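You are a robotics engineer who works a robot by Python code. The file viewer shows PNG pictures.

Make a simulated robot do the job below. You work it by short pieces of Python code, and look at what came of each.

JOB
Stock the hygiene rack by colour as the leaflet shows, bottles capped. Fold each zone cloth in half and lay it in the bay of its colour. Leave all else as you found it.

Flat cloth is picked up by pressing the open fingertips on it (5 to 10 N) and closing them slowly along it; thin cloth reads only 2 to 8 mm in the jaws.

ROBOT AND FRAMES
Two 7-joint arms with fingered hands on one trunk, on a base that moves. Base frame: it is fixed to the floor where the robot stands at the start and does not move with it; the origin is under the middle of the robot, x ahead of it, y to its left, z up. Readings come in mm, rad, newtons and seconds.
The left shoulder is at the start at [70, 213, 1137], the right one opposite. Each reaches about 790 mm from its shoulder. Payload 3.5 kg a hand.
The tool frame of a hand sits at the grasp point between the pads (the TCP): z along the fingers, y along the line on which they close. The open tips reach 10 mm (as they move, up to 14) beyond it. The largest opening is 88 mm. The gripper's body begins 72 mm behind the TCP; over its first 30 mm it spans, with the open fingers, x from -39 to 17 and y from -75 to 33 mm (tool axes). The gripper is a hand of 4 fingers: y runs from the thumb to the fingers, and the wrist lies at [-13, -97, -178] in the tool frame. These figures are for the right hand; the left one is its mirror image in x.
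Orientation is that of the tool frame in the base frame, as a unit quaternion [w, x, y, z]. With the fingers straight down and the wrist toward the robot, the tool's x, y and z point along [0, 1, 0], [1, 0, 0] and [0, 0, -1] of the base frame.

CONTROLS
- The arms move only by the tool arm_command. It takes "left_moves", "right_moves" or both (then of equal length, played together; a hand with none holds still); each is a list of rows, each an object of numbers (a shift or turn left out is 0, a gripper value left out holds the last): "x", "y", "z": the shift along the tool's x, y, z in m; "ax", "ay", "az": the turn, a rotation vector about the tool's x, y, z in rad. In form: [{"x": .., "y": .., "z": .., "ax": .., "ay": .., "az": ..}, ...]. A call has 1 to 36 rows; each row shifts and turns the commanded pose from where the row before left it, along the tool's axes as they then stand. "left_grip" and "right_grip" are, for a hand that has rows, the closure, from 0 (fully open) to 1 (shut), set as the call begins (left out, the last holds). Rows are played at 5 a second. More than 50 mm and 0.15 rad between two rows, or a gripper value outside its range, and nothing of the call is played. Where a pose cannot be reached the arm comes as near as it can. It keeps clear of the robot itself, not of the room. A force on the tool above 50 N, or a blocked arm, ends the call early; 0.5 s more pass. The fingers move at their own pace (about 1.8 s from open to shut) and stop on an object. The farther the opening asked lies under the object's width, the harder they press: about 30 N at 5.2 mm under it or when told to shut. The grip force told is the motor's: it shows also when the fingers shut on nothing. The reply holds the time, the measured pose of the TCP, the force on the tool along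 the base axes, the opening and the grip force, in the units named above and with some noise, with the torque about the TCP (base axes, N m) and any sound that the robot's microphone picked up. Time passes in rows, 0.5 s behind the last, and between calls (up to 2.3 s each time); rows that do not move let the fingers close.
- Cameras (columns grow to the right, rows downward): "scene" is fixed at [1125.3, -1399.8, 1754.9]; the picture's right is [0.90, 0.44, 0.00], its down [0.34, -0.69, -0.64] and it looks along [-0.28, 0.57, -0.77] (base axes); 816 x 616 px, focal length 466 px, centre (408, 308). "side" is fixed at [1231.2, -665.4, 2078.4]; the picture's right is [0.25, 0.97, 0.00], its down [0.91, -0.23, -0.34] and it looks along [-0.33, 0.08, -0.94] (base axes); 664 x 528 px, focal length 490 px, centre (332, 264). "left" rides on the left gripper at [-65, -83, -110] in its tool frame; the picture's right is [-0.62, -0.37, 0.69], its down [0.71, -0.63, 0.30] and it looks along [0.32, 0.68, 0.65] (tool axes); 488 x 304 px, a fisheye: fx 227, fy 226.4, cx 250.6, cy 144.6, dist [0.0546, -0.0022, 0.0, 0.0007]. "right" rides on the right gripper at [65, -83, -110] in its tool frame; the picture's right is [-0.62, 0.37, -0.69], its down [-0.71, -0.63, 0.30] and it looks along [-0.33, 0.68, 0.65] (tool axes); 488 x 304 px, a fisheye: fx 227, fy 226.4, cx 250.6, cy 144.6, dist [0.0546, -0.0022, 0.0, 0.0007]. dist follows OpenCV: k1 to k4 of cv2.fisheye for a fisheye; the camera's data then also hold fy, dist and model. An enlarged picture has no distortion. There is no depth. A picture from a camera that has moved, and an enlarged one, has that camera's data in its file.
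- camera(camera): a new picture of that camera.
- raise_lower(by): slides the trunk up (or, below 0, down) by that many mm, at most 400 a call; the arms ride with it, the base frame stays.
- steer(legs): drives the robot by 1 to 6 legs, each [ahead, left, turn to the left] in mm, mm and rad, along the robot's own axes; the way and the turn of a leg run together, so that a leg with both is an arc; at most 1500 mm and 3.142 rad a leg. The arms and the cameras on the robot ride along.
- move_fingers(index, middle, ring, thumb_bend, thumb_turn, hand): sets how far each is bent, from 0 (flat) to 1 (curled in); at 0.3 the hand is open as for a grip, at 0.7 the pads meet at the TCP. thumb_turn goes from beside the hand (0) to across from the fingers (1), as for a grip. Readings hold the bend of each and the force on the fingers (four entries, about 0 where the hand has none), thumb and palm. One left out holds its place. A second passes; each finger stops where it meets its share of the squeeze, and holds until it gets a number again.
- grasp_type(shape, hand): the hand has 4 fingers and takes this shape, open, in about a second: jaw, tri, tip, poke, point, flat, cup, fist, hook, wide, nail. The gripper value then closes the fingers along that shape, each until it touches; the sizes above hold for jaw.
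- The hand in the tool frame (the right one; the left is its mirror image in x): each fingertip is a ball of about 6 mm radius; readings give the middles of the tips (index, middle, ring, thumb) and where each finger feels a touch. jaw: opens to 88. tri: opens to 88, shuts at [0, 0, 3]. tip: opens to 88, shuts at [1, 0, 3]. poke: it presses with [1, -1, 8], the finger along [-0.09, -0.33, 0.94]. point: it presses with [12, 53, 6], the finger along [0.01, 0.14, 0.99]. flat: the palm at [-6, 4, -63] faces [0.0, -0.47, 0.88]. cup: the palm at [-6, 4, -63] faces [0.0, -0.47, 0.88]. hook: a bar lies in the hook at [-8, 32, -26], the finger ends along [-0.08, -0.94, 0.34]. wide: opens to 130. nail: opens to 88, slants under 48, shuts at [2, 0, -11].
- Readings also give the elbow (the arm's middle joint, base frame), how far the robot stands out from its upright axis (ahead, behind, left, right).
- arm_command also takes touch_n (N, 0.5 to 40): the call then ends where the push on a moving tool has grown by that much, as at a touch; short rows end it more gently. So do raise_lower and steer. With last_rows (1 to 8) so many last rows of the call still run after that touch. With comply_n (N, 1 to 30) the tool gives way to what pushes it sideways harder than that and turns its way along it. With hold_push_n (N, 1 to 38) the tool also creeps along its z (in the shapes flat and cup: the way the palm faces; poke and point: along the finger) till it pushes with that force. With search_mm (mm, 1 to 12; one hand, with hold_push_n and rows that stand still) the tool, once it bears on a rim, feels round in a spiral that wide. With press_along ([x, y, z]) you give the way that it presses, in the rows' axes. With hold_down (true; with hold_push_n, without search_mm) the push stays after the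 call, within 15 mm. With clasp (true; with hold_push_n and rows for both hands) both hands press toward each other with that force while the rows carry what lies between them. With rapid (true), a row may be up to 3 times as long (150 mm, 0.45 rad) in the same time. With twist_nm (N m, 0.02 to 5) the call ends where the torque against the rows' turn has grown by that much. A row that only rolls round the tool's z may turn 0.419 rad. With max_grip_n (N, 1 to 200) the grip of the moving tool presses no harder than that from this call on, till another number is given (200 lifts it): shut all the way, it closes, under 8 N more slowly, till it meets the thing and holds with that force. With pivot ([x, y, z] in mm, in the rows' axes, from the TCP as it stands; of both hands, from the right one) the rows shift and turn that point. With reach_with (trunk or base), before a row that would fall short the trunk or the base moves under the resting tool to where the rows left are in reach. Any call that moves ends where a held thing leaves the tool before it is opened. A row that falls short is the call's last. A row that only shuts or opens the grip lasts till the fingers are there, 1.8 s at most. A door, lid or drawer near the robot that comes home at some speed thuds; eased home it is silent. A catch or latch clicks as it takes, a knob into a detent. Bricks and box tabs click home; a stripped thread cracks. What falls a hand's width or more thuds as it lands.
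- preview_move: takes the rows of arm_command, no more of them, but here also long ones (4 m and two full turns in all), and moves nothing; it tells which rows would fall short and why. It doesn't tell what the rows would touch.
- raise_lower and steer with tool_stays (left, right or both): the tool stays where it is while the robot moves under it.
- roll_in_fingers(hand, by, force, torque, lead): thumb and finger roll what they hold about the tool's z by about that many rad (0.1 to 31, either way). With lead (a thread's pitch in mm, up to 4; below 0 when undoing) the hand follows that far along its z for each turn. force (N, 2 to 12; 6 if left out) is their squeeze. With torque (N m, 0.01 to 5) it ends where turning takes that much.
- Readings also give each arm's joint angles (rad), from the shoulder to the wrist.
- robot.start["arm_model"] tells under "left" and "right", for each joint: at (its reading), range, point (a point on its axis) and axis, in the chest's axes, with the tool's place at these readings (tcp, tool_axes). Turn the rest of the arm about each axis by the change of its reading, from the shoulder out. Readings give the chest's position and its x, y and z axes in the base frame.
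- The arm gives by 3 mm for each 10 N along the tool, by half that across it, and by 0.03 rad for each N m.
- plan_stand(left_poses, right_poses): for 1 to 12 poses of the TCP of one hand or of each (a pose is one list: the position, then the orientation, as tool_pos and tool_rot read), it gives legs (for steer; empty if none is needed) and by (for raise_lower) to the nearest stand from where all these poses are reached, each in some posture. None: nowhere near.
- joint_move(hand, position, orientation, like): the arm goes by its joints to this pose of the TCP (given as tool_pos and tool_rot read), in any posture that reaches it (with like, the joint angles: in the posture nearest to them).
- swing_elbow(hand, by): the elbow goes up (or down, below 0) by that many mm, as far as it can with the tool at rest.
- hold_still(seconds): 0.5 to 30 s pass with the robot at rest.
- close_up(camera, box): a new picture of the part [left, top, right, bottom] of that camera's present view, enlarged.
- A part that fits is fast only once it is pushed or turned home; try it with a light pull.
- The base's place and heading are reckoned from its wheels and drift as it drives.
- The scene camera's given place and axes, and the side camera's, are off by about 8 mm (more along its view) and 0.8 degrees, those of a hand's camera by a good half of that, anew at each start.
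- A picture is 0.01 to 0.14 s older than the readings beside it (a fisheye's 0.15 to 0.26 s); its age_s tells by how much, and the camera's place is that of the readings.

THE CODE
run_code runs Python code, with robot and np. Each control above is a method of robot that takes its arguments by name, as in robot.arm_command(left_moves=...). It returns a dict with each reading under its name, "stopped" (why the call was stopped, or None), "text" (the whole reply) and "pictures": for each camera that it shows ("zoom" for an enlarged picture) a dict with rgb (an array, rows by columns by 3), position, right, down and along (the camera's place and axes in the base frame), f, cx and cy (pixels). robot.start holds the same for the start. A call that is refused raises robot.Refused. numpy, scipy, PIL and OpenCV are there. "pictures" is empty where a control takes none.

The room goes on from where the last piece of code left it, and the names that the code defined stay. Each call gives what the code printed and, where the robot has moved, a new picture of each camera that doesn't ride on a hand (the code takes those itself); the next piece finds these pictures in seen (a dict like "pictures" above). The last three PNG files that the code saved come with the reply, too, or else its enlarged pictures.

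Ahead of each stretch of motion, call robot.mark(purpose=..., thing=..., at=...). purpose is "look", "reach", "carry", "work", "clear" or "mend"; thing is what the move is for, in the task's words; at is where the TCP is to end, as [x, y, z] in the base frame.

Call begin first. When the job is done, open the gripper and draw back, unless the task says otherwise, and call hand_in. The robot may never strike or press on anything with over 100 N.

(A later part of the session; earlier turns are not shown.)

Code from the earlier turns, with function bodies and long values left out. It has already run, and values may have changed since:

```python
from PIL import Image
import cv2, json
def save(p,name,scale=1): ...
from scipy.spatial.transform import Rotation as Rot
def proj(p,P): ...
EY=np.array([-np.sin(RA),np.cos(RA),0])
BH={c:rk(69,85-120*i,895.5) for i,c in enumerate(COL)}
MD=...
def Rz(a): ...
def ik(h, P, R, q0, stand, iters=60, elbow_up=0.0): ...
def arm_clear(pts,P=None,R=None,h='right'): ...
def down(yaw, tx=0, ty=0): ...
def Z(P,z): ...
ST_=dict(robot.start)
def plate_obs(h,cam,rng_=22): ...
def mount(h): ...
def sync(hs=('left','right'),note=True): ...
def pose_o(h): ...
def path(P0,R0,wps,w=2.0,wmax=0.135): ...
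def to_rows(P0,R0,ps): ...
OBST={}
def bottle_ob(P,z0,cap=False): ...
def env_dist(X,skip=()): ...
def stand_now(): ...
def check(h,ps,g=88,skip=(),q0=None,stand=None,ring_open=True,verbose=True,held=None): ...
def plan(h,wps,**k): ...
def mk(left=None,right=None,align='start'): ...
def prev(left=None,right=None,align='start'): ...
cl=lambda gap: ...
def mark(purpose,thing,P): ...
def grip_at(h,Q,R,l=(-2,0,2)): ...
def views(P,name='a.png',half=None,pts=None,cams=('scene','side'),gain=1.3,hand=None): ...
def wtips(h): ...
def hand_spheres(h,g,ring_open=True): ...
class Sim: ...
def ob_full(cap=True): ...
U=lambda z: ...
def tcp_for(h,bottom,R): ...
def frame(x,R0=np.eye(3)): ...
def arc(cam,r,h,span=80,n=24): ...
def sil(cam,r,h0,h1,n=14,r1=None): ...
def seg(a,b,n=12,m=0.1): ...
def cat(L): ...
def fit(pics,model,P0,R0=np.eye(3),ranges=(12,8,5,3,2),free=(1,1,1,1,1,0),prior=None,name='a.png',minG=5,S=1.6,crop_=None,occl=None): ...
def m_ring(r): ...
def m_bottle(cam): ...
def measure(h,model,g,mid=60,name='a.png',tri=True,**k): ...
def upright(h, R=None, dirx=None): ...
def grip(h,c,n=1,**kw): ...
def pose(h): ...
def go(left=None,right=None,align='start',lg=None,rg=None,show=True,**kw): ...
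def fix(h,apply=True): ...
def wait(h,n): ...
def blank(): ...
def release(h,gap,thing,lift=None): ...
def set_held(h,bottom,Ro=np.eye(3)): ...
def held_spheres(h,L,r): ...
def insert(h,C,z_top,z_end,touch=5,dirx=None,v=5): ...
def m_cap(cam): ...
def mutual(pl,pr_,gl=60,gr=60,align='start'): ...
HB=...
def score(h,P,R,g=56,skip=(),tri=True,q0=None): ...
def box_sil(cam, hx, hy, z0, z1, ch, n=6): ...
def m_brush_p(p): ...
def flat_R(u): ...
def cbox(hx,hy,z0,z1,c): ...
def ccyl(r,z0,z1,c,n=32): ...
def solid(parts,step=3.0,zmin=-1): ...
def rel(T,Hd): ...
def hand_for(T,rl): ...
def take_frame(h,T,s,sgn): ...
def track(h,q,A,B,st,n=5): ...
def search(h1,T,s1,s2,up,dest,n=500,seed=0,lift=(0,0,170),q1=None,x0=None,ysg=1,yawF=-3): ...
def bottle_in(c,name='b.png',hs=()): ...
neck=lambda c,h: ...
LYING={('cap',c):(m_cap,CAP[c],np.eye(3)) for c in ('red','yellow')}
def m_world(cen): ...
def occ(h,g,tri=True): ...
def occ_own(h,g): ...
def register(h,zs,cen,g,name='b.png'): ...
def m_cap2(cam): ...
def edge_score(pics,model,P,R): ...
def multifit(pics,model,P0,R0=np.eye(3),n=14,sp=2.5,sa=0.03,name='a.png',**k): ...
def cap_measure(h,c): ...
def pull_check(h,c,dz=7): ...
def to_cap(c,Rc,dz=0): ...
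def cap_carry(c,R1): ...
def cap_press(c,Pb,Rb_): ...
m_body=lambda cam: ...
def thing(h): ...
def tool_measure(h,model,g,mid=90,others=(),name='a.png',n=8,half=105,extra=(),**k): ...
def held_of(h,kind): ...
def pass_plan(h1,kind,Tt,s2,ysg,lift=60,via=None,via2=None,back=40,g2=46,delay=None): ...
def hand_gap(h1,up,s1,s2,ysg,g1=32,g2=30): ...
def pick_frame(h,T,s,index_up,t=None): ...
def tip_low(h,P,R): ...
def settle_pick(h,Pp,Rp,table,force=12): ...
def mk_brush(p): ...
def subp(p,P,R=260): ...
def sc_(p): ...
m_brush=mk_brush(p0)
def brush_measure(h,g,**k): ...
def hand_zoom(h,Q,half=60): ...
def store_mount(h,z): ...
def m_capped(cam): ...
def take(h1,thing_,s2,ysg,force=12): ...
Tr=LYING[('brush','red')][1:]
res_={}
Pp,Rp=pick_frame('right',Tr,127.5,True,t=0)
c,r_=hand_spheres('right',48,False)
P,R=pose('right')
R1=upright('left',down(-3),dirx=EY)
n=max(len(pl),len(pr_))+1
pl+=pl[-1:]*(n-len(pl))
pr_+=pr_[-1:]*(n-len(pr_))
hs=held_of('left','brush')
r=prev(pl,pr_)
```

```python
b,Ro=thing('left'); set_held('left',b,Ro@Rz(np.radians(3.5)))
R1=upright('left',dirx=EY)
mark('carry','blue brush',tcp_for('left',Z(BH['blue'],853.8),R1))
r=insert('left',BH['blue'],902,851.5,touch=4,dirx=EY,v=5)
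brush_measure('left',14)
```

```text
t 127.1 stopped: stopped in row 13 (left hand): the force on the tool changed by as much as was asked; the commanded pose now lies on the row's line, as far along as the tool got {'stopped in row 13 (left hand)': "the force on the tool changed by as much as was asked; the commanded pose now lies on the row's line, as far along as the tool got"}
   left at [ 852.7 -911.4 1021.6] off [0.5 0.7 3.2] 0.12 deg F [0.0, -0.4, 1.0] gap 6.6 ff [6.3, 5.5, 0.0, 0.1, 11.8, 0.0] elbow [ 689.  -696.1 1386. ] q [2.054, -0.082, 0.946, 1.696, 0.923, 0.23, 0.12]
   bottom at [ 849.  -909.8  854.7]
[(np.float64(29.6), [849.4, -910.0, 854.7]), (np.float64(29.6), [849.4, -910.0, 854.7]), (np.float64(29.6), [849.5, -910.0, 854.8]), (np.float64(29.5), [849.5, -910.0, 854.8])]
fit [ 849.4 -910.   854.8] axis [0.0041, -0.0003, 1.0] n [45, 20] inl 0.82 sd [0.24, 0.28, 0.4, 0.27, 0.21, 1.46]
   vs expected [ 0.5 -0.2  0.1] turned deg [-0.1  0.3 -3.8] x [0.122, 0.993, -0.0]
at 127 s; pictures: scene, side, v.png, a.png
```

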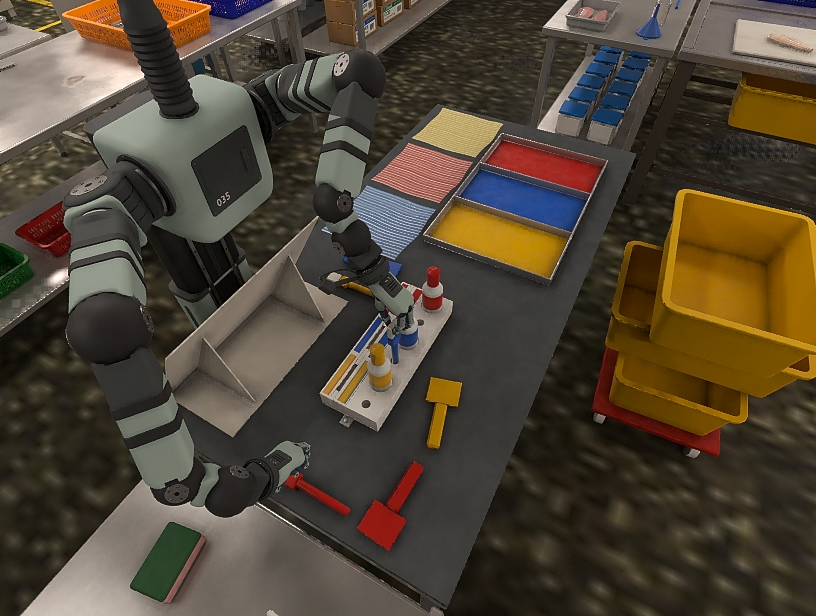

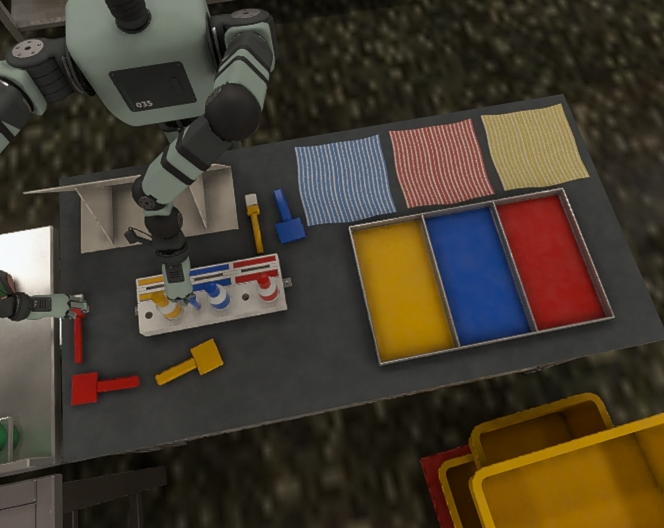

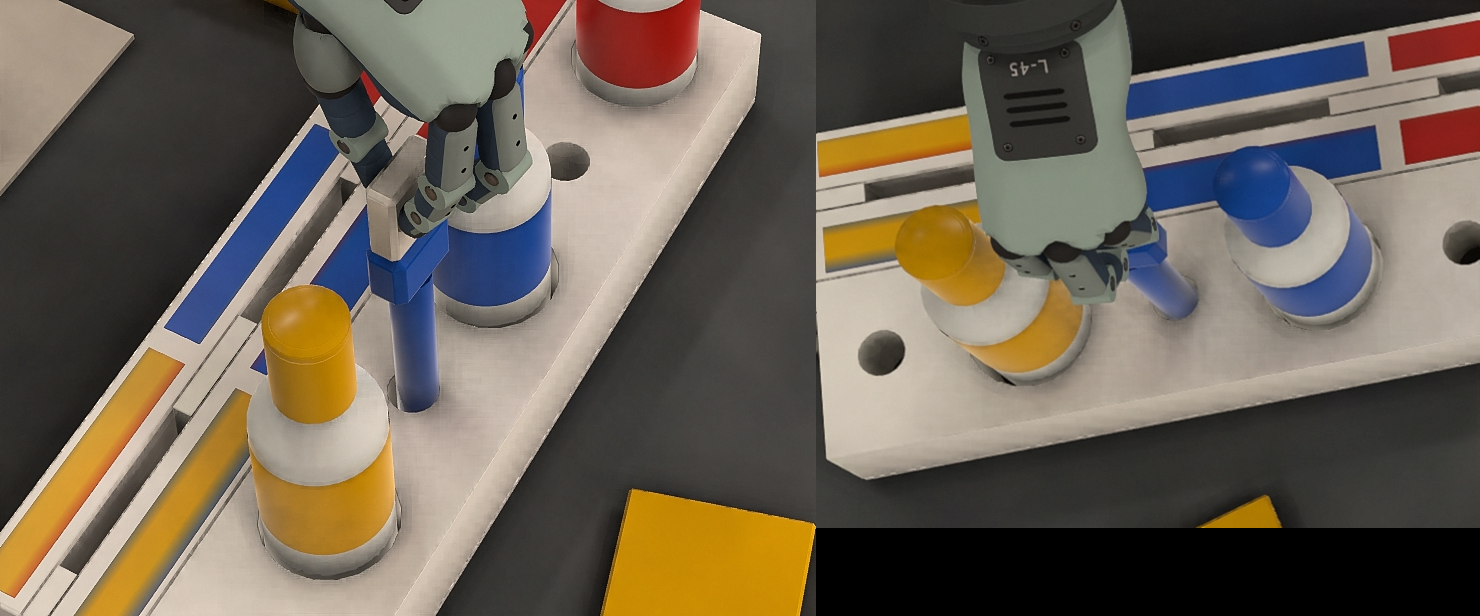

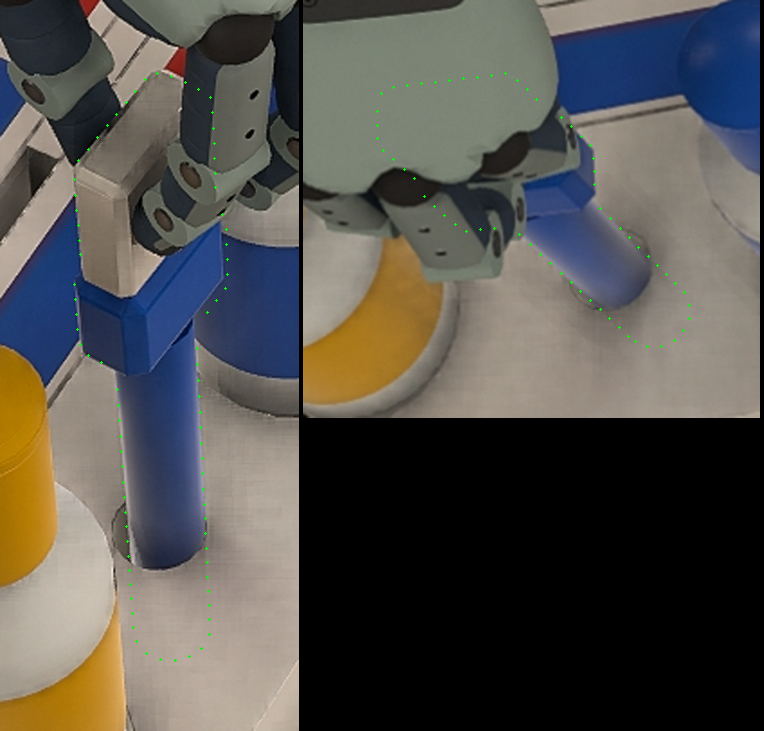

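```python
fix('right',apply=False)
Q=Tr[0]+Tr[1][:,2]*127.5
V=views(Q+U(15),half=70,pts=wtips('right'))
zh=hand_zoom('right',Q,60); save(zh,'b.png')
im=np.clip(zh['rgb']*1.3,0,255).astype(np.uint8)
X,_=m_brush(Tr[1].T@(zh['position']-Tr[0]))
for q in proj(zh,Tr[0]+X@Tr[1].T): cv2.circle(im,(int(q[0]),int(q[1])),1,(0,255,0),-1)
for q in proj(zh,np.array(wtips('right'))): cv2.circle(im,(int(q[0]),int(q[1])),3,(255,255,0),1)
Image.fromarray(cv2.resize(im,None,fx=2,fy=2)).save('b.png')
print(wtips('right'))
```

```text
right plate [('side', 0.97), ('scene', 0.88)] seen-expected [0.9 0.5 1.3] total bias [-0.6  0.8  2.4]
[[  774.5 -1185.6   893. ]
 [  789.6 -1186.7   892.4]
 [  801.4 -1224.4   944.1]
 [  778.3 -1249.2   894. ]]
at 127 s; pictures: a.png, b.png
```

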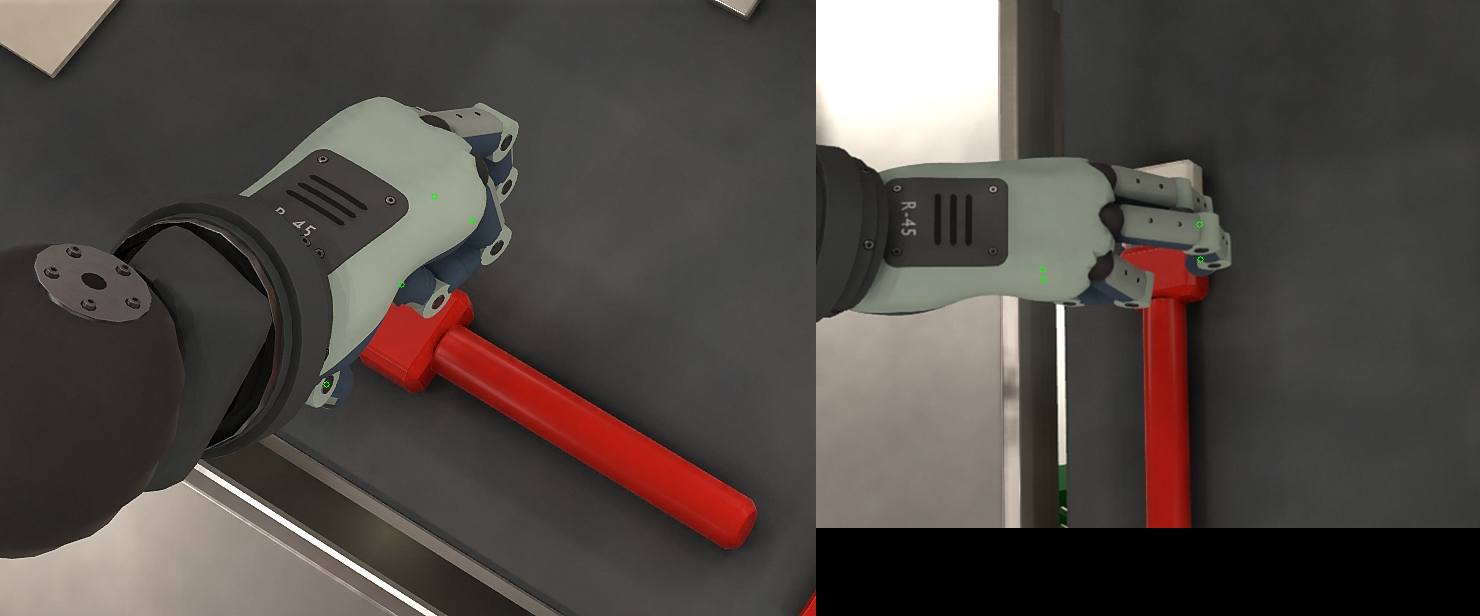

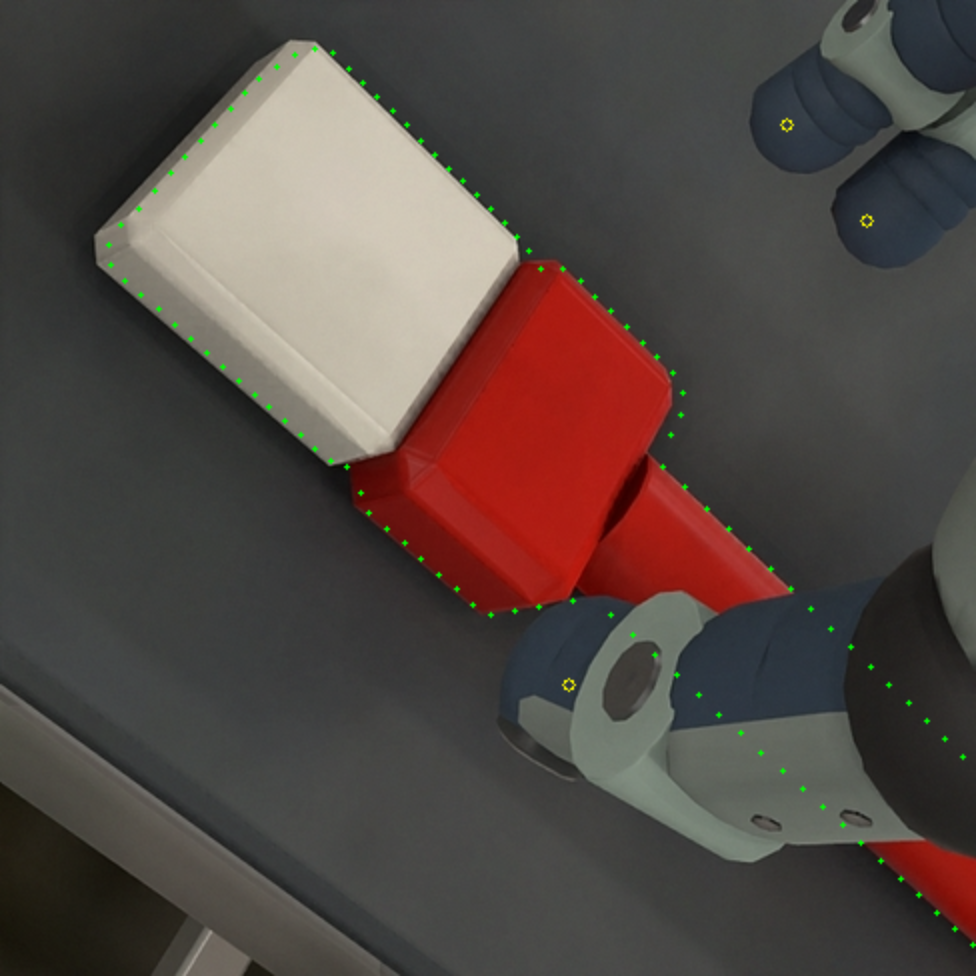

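```python
HB['right']=HB['right']+np.array([0.7,0.3,1.0])
Pp,Rp=pick_frame('right',Tr,127.5,True,t=0); Pp=Pp+U(851.4+1.8-tip_low('right',Pp,Rp)); print(Pp)
b,Ro=thing('left'); OBST['brush blue']=[(BH['blue'][:2],9,855,970),(BH['blue'][:2],17,970,1030)]
mark('reach','red brush',Pp)
pr_=plan('right',[(Pp+U(8),Rp,14),(Pp,Rp,5)],w=1.3)
go(left=wait('left',len(pr_)),right=pr_,lg=cl(40))
print(ST_['right_ft_force'],ST_['left_finger_gap'],wtips('right')[:,2])
views(Pp,half=70,pts=wtips('right')); views(Z(BH['blue'],960),name='b.png',half=90)
```

```text
[  780.3 -1216.6   863.1]
t 129.2 stopped: None {}
   left at [ 852.8 -911.5 1021.7] off [ 0.3 -0.1  0.3] 0.01 deg F [-0.1, -0.4, 1.6] gap 39.3 ff [0.0, 0.0, 0.0, 0.0, 0.1, 0.1] elbow [ 689.  -696.1 1386. ] q [2.054, -0.082, 0.946, 1.695, 0.923, 0.229, 0.12]
   right at [  780.3 -1216.6   863. ] off [ 0.   0.1 -0.3] 0.20 deg F [0.2, -1.0, 0.0] gap 50.4 ff [0.1, 0.0, 0.0, 0.1, 0.1, 0.1] elbow [  634.7 -1248.5  1267.4] q [1.676, 0.618, -0.098, 1.138, -0.796, -0.757, -1.705]
[0.2, -1.0, 0.0] 39.3 [859.  858.3 910.  860. ]
at 129 s; pictures: scene, side, a.png, b.png
```

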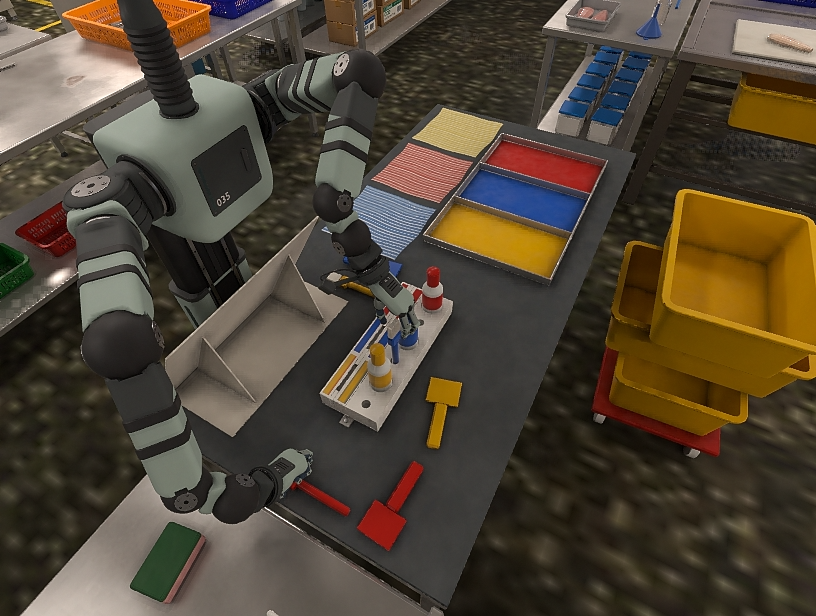

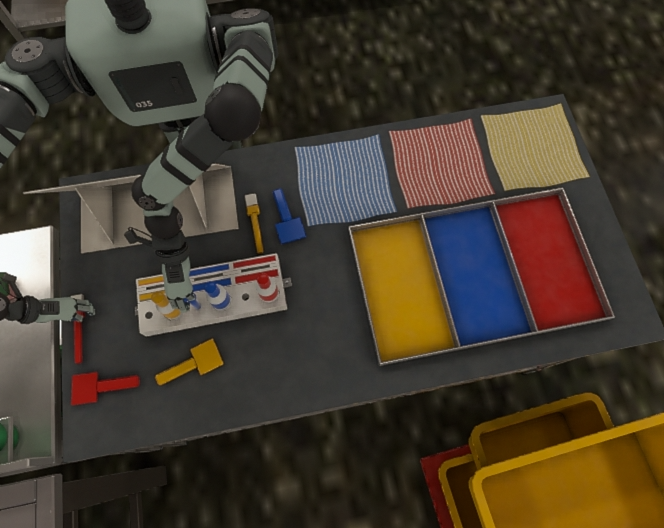

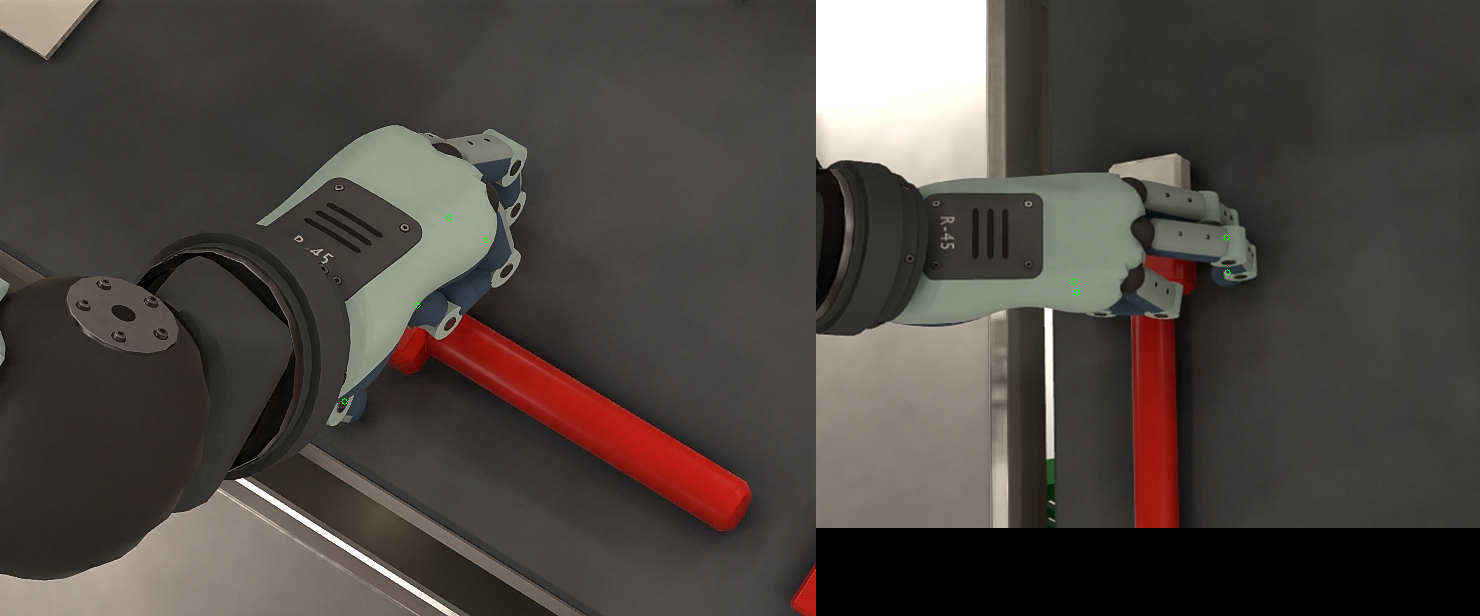

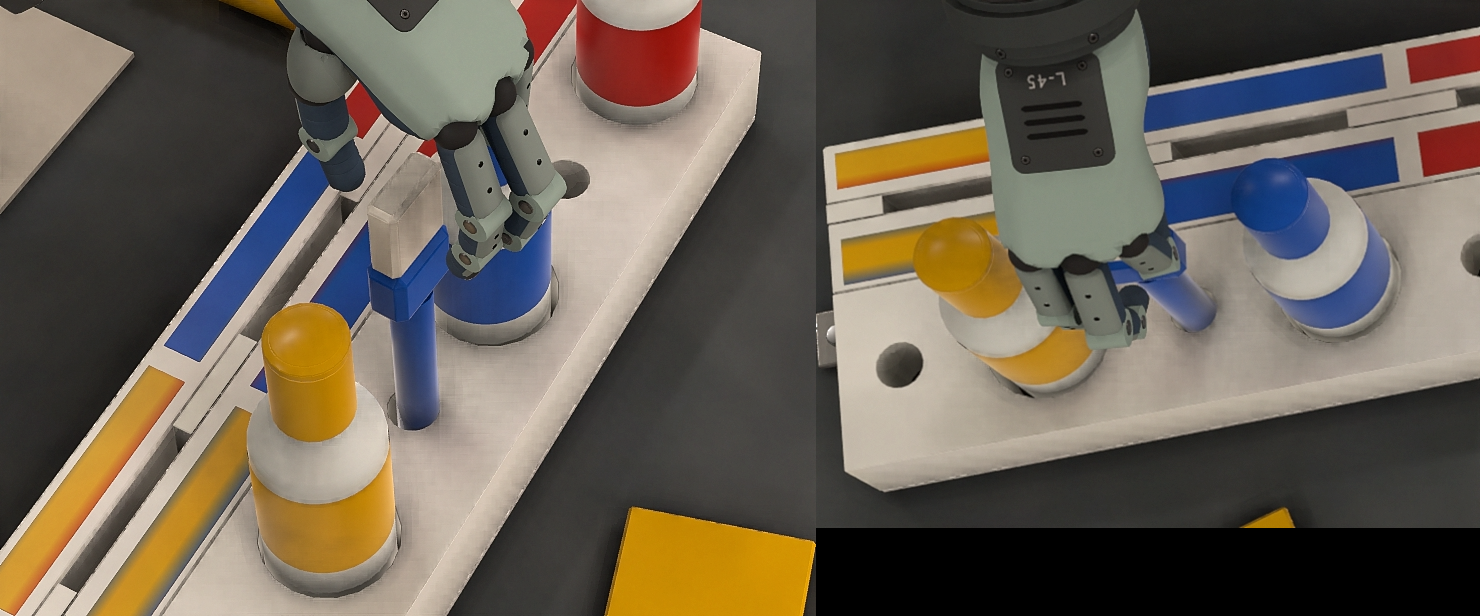

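```python
Tt=res_[1][0][2]; Cc=take_frame('left',Tt,164,1); P,R=pose('left')
Cw=(Cc[0]-Cc[1][:,2]*65,Cc[1])
pl=plan('left',[(P+U(45),R,25),Cw]); print(len(pl),Cw[0])
check('left',pl,g=40,ring_open=False); r=prev(pl,wait('right',len(pl))); assert r['text'].startswith('every row')
mark('reach','red brush',Pp)
r=go(pl,wait('right',len(pl)),rg=1,max_grip_n=12)
print(r.get('right_touch'),ST_['right_fingertips'])
set_held('right',*Tr); LYING.pop(('brush','red'))
d,B,Cc=pass_plan('right','brush',Tt,164,1,lift=110,g2=40)
```

```text
10 [ 758.9 -928.5 1276. ]
left 10 rows; ik err 0.0 arm-stand 144 lim 0.24 {'brush blue': (-3, 0)} q end [2.67, 0.18, 1.31, 2.27, 1.0, 0.39, 0.09]
preview: every row is in reach
left 
t 131.7 stopped: None {}
   left at [ 759.3 -928.3 1276.5] off [0.9 0.7 1.6] 0.20 deg F [-0.5, 0.3, 0.1] gap 39.3 ff [0.0, 0.1, 0.1, 0.0, 0.0, 0.0] elbow [ 565.2 -612.5 1530.7] q [2.679, 0.187, 1.307, 2.281, 1.004, 0.386, 0.103]
   right at [  780.4 -1216.6   862.9] off [ 0.3  0.1 -0.3] 0.13 deg F [-0.6, 0.3, 0.4] gap 25.2 ff [5.5, 7.0, 0.1, 0.0, 12.4, 0.0] elbow [  632.8 -1245.8  1264.3] q [1.669, 0.62, -0.091, 1.127, -0.796, -0.763, -1.702]
[[7.9, 12.7, 3.0], [-7.3, 13.7, 3.7], None, [0.1, -18.1, 3.1]] [[7.7, 16.9, 2.4], [-6.7, 17.3, 4.7], [-20.8, -5.1, -53.1], [0.0, -22.0, 3.4]]
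right 17 rows; ik err 0.1 arm-stand 95 lim 0.66 {'table': (5, 0)} q end [1.9, 0.64, 0.86, 1.33, -0.45, -1.24, -0.29]
left 17 rows; ik err 0.1 arm-stand 189 lim 0.25 {} q end [2.61, 0.14, 1.26, 2.25, 0.98, 0.47, 0.08]
thing to taker 29
hand to hand (60, 16)
preview: every row is in reach
left
at 132 s; pictures: scene, side
```

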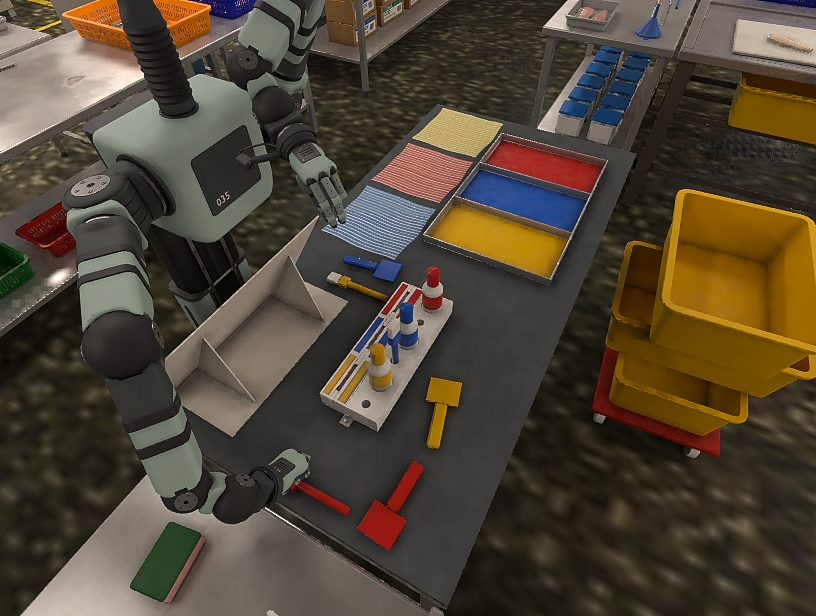

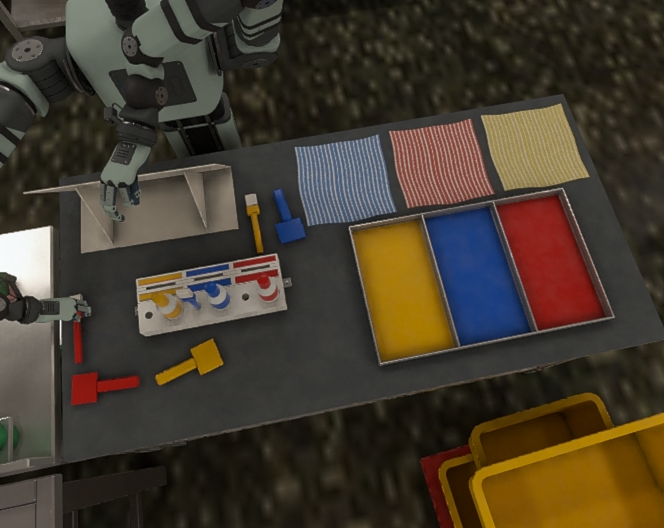

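```python
mark('carry','red brush',B[0]); go(**d)
brush_measure('right',31,others=[('left',40)])
```

```text
t 135.8 stopped: None {}
   left at [ 771.  -932.8 1254.9] off [0.2 1.  0.9] 0.24 deg F [-0.7, 0.5, -0.3] gap 39.3 ff [0.1, 0.0, 0.0, 0.1, 0.1, 0.0] elbow [ 581.9 -627.7 1526.8] q [2.627, 0.141, 1.262, 2.269, 0.988, 0.463, 0.108]
   right at [ 811.9 -947.3 1187.6] off [ 0.4  1.4 -1.5] 0.21 deg F [0.6, 0.7, -0.4] gap 25.3 ff [4.9, 7.4, 0.0, 0.0, 12.4, 0.0] elbow [  635.2 -1230.1  1335.8] q [1.908, 0.634, 0.845, 1.34, -0.469, -1.23, -0.283]
[(np.float64(38.1), [869.6, -969.6, 1074.8]), (np.float64(38.1), [869.6, -969.6, 1074.7]), (np.float64(38.1), [869.6, -969.5, 1074.8]), (np.float64(38.1), [869.6, -969.5, 1074.7])]
fit [ 869.6 -969.5 1074.7] axis [-0.4717, 0.1695, 0.8653] n [52, 72] inl 0.84 sd [0.18, 0.11, 0.16, 0.75, 0.31, 1.42]
   vs expected [-2.2  0.3 -2.3] turned deg [ 2.3  0.3 -2.2] x [-0.55, -0.824, -0.138]
at 136 s; pictures: scene, side, v.png, a.png
```

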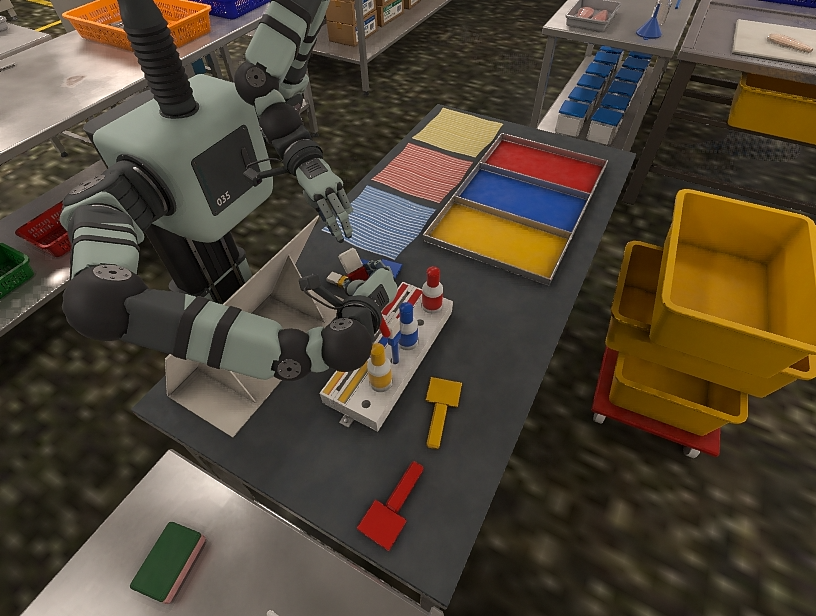

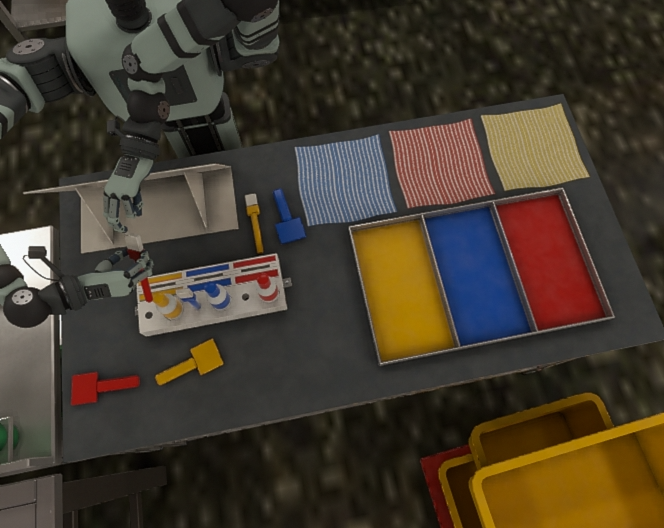

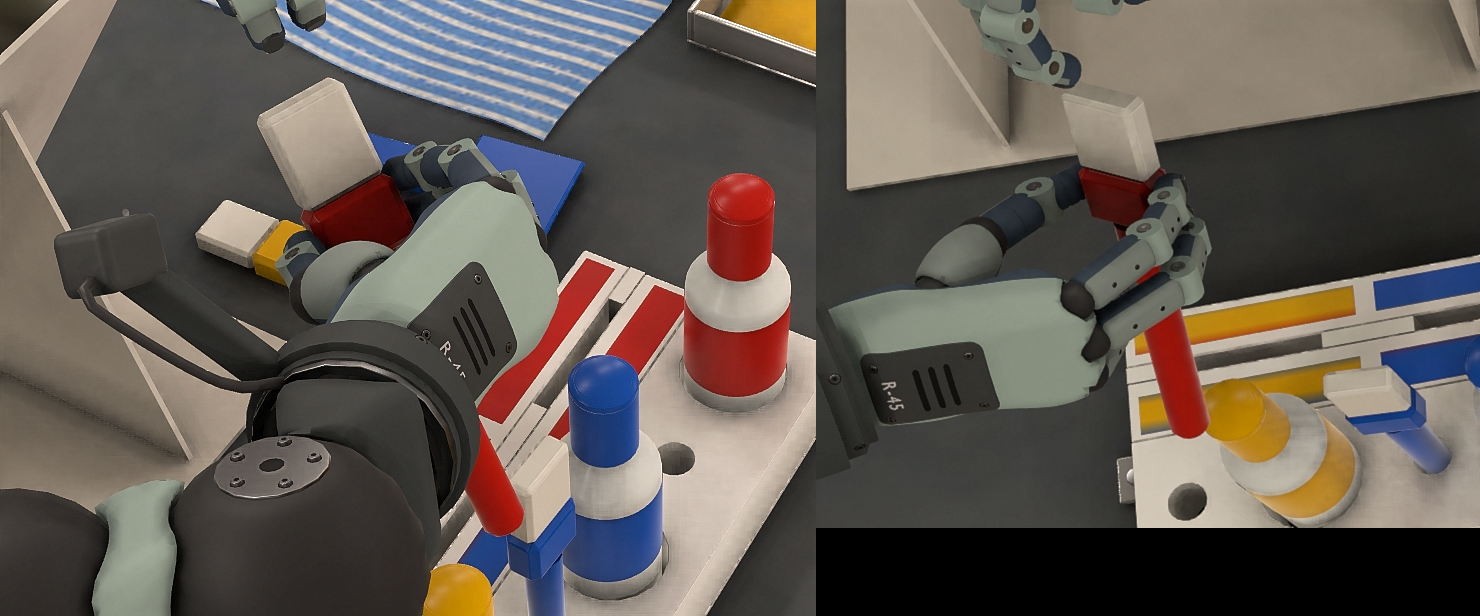

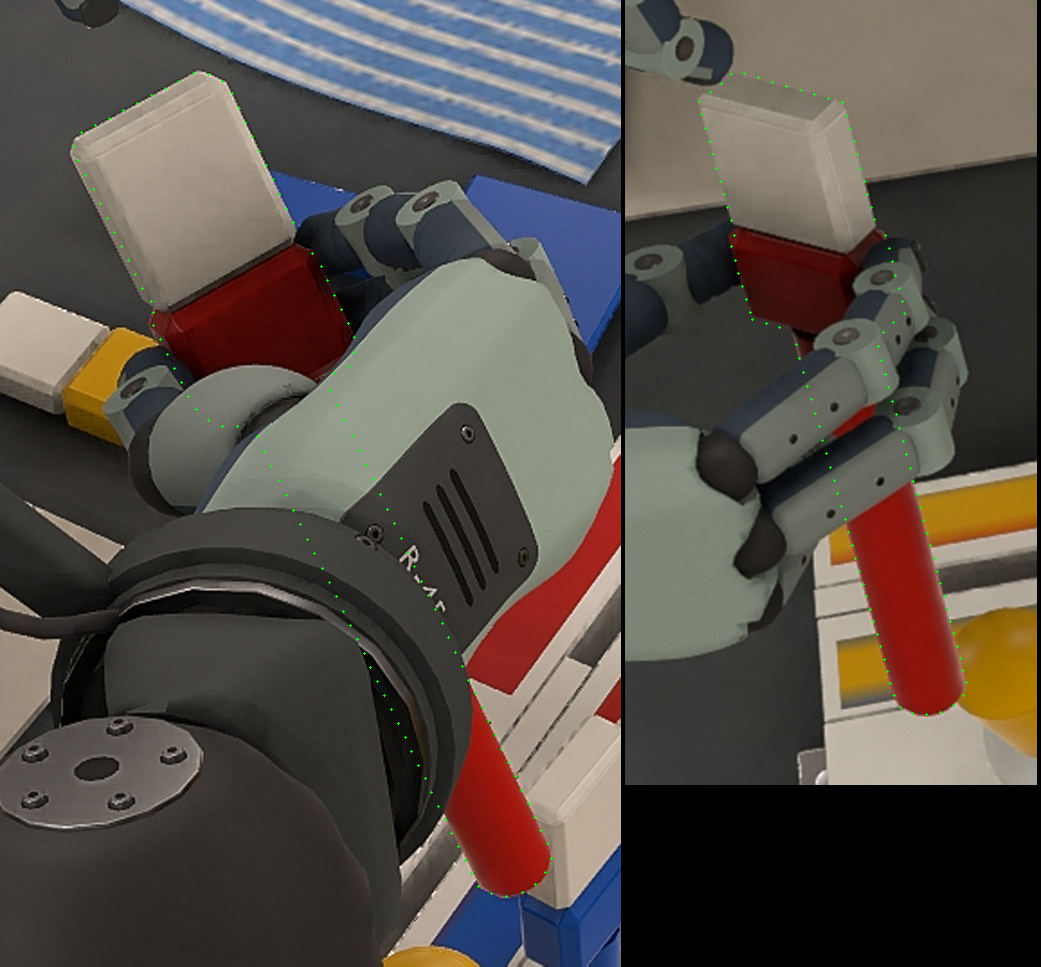

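```python
fix('left')
take('right','red brush',164,1)
T=thing('left'); views(T[0]+T[1][:,2]*150,half=80)
```

```text
left plate [('side', 0.91), ('scene', 0.88)] seen-expected [-1.2  1.3  0.5] total bias [-1.2  0.7  1.5]
preview: every row is in reach
left 
t 137.5 stopped: None {}
   left at [ 791.4 -941.8 1219.8] off [-0.4 -0.3  0.2] 0.34 deg F [0.4, -0.8, 0.2] gap 39.3 ff [0.1, 0.0, 0.0, 0.0, 0.0, 0.0] elbow [ 611.3 -643.1 1500.3] q [2.506, 0.091, 1.197, 2.204, 0.949, 0.565, 0.035]
t 139.2 stopped: None {}
   left at [ 791.6 -941.9 1219.9] off [ 0.5 -0.1  0.2] 0.24 deg F [0.1, 0.2, 1.3] gap 4.5 ff [3.6, 2.0, 0.0, 0.0, 5.1, 0.0] elbow [ 611.1 -642.8 1500.9] q [2.508, 0.091, 1.197, 2.206, 0.949, 0.565, 0.037]
   touch [[-7.9, 2.4, 4.5], [7.0, 3.5, 3.9], None, [-0.6, -9.4, 3.2]] tips [[-7.6, 7.0, 3.7], [7.2, 7.1, 4.6], [21.1, -6.1, -47.3], [-0.2, -14.0, 3.4]] giver [5.0, 7.7, 0.0, 0.0, 12.7, 0.0] [0.4, 0.4, -1.6]
at 139 s; pictures: scene, side, a.png
```

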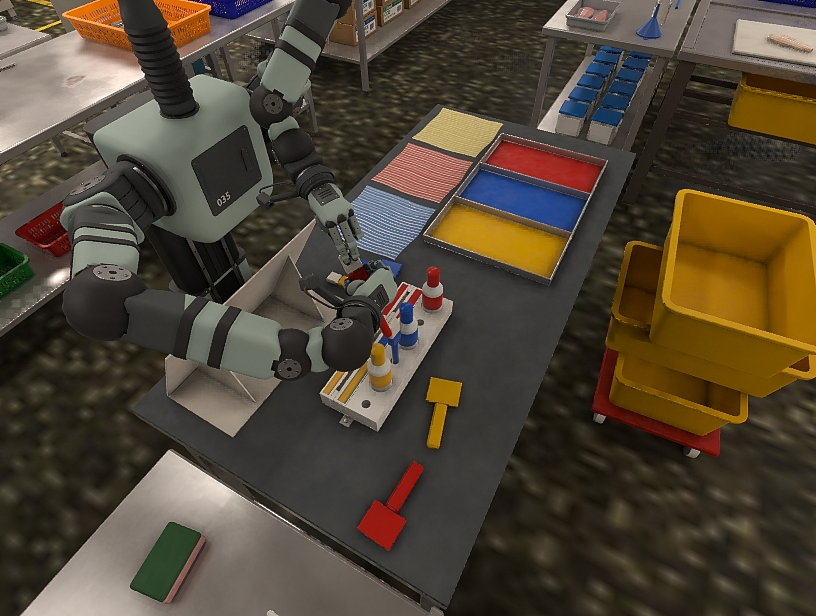

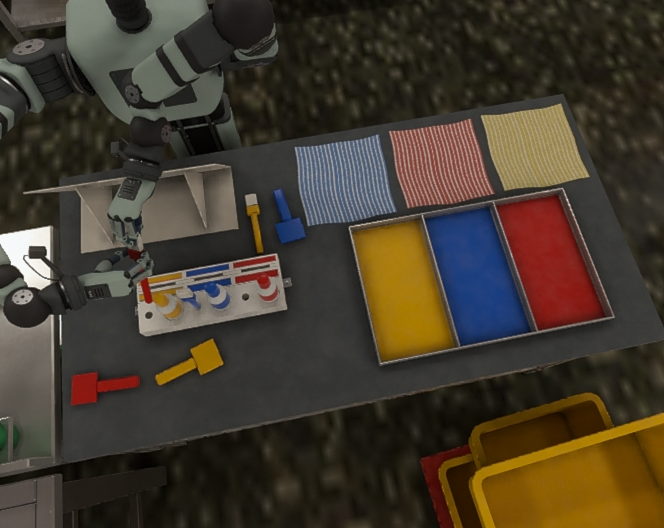

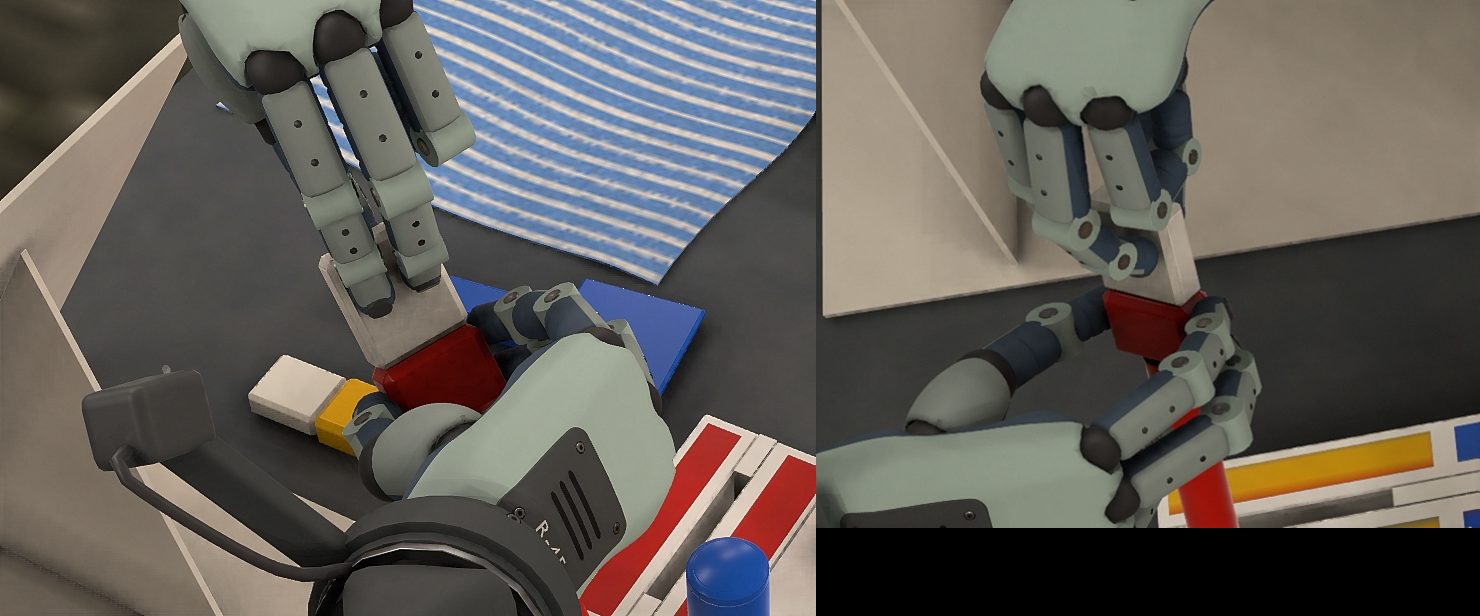

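```python
r=release('right',46,'red brush')
print(ST_['left_finger forces'],ST_['left_finger_gap'],ST_['right_finger_gap'])
brush_measure('left',14,others=[('right',46)])
Ty=LYING[('brush','yellow')][1:]; TILT=0
Ay=pick_frame('left',Ty,127.5,True); print(Ay[0],np.round(Ay[1],2).tolist())
st=stand_now()
for t in (0,15,30):
  A=pick_frame('left',Ty,127.5,True,t=t)
  for dz in (0,60,120,170):
    q,e,pts=ik('left',A[0]+U(dz),A[1],[1.2,1.1,0.8,2.3,-0.2,0.4,-2.9],st); print(t,dz,np.round(q,2).tolist(),round(e,1),round(arm_clear(pts)))
print(MD['left']['rng'])
```

```text
t 140.8 stopped: None {}
   right at [ 812.1 -946.6 1186.8] off [ 0.2  0.3 -0.3] 0.06 deg F [-0.3, -1.0, -0.3] gap 45.8 ff [0.0, 0.0, 0.0, 0.1, 0.0, 0.1] elbow [  637.5 -1229.4  1333.9] q [1.909, 0.634, 0.846, 1.34, -0.468, -1.23, -0.281]
[7.7, 5.8, 0.0, 0.0, 13.6, 0.0] 2.7 45.8
[(np.float64(36.1), [868.5, -959.9, 1072.1]), (np.float64(36.0), [868.6, -959.9, 1071.9]), (np.float64(34.4), [869.2, -960.8, 1072.8]), (np.float64(28.4), [865.5, -962.1, 1072.6])]
fit [ 868.5 -959.9 1072.1] axis [-0.4665, 0.1076, 0.878] n [51, 57] inl 0.81 sd [0.2, 0.12, 0.28, 1.22, 0.45, 2.39]
   vs expected [-1.1  9.9 -2.6] turned deg [4.  0.4 0.3] x [-0.521, -0.835, -0.175]
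[ 606.7 -728.2  862.4] [[1.0, -0.04, 0.0], [-0.04, -1.0, -0.0], [-0.0, 0.0, -1.0]]
0 0 [1.43, 1.01, 0.81, 2.27, 0.3, 0.21, -2.28] 0.0 85
0 60 [1.63, 1.09, 0.85, 2.43, 0.46, 0.18, -2.12] 0.0 72
0 120 [0.67, 1.09, 2.35, 2.48, 1.22, 0.02, -1.95] 24.0 72
0 170 [0.77, 1.0, 2.54, 2.48, 1.41, -0.17, -1.8] 46.3 84
15 0 [1.29, 1.1, 0.78, 2.37, 0.02, 0.45, -2.69] 0.0 71
15 60 [1.01, 1.27, 1.39, 2.48, 0.46, 0.41, -2.51] 21.6 71
15 120 [0.37, 1.11, 2.54, 2.48, 1.1, 0.2, -2.27] 70.1 79
15 170 [0.67, 1.08, 2.54, 2.48, 1.26, -0.02, -2.05] 98.1 89
30 0 [1.41, 0.22, -0.22, 2.33, -1.44, 0.61, -2.97] 23.7 67
30 60 [1.58, 0.22, -0.3, 2.48, -1.44, 0.53, -2.97] 42.6 70
30 120 [0.93, 1.39, 1.4, 2.48, 0.19, 0.32, -2.87] 99.4 91
30 170 [0.34, 1.31, 2.54, 2.48, 0.79, 0.12, -2.52] 140.2 103
[[-1.2  3. ]
 [-0.4  2.6]
 [-2.6  2.6]
 [ 0.   2.5]
 [-1.5  1.5]
 [-2.   2. ]
 [-3.   3. ]]
at 141 s; pictures: scene, side, v.png, a.png
```

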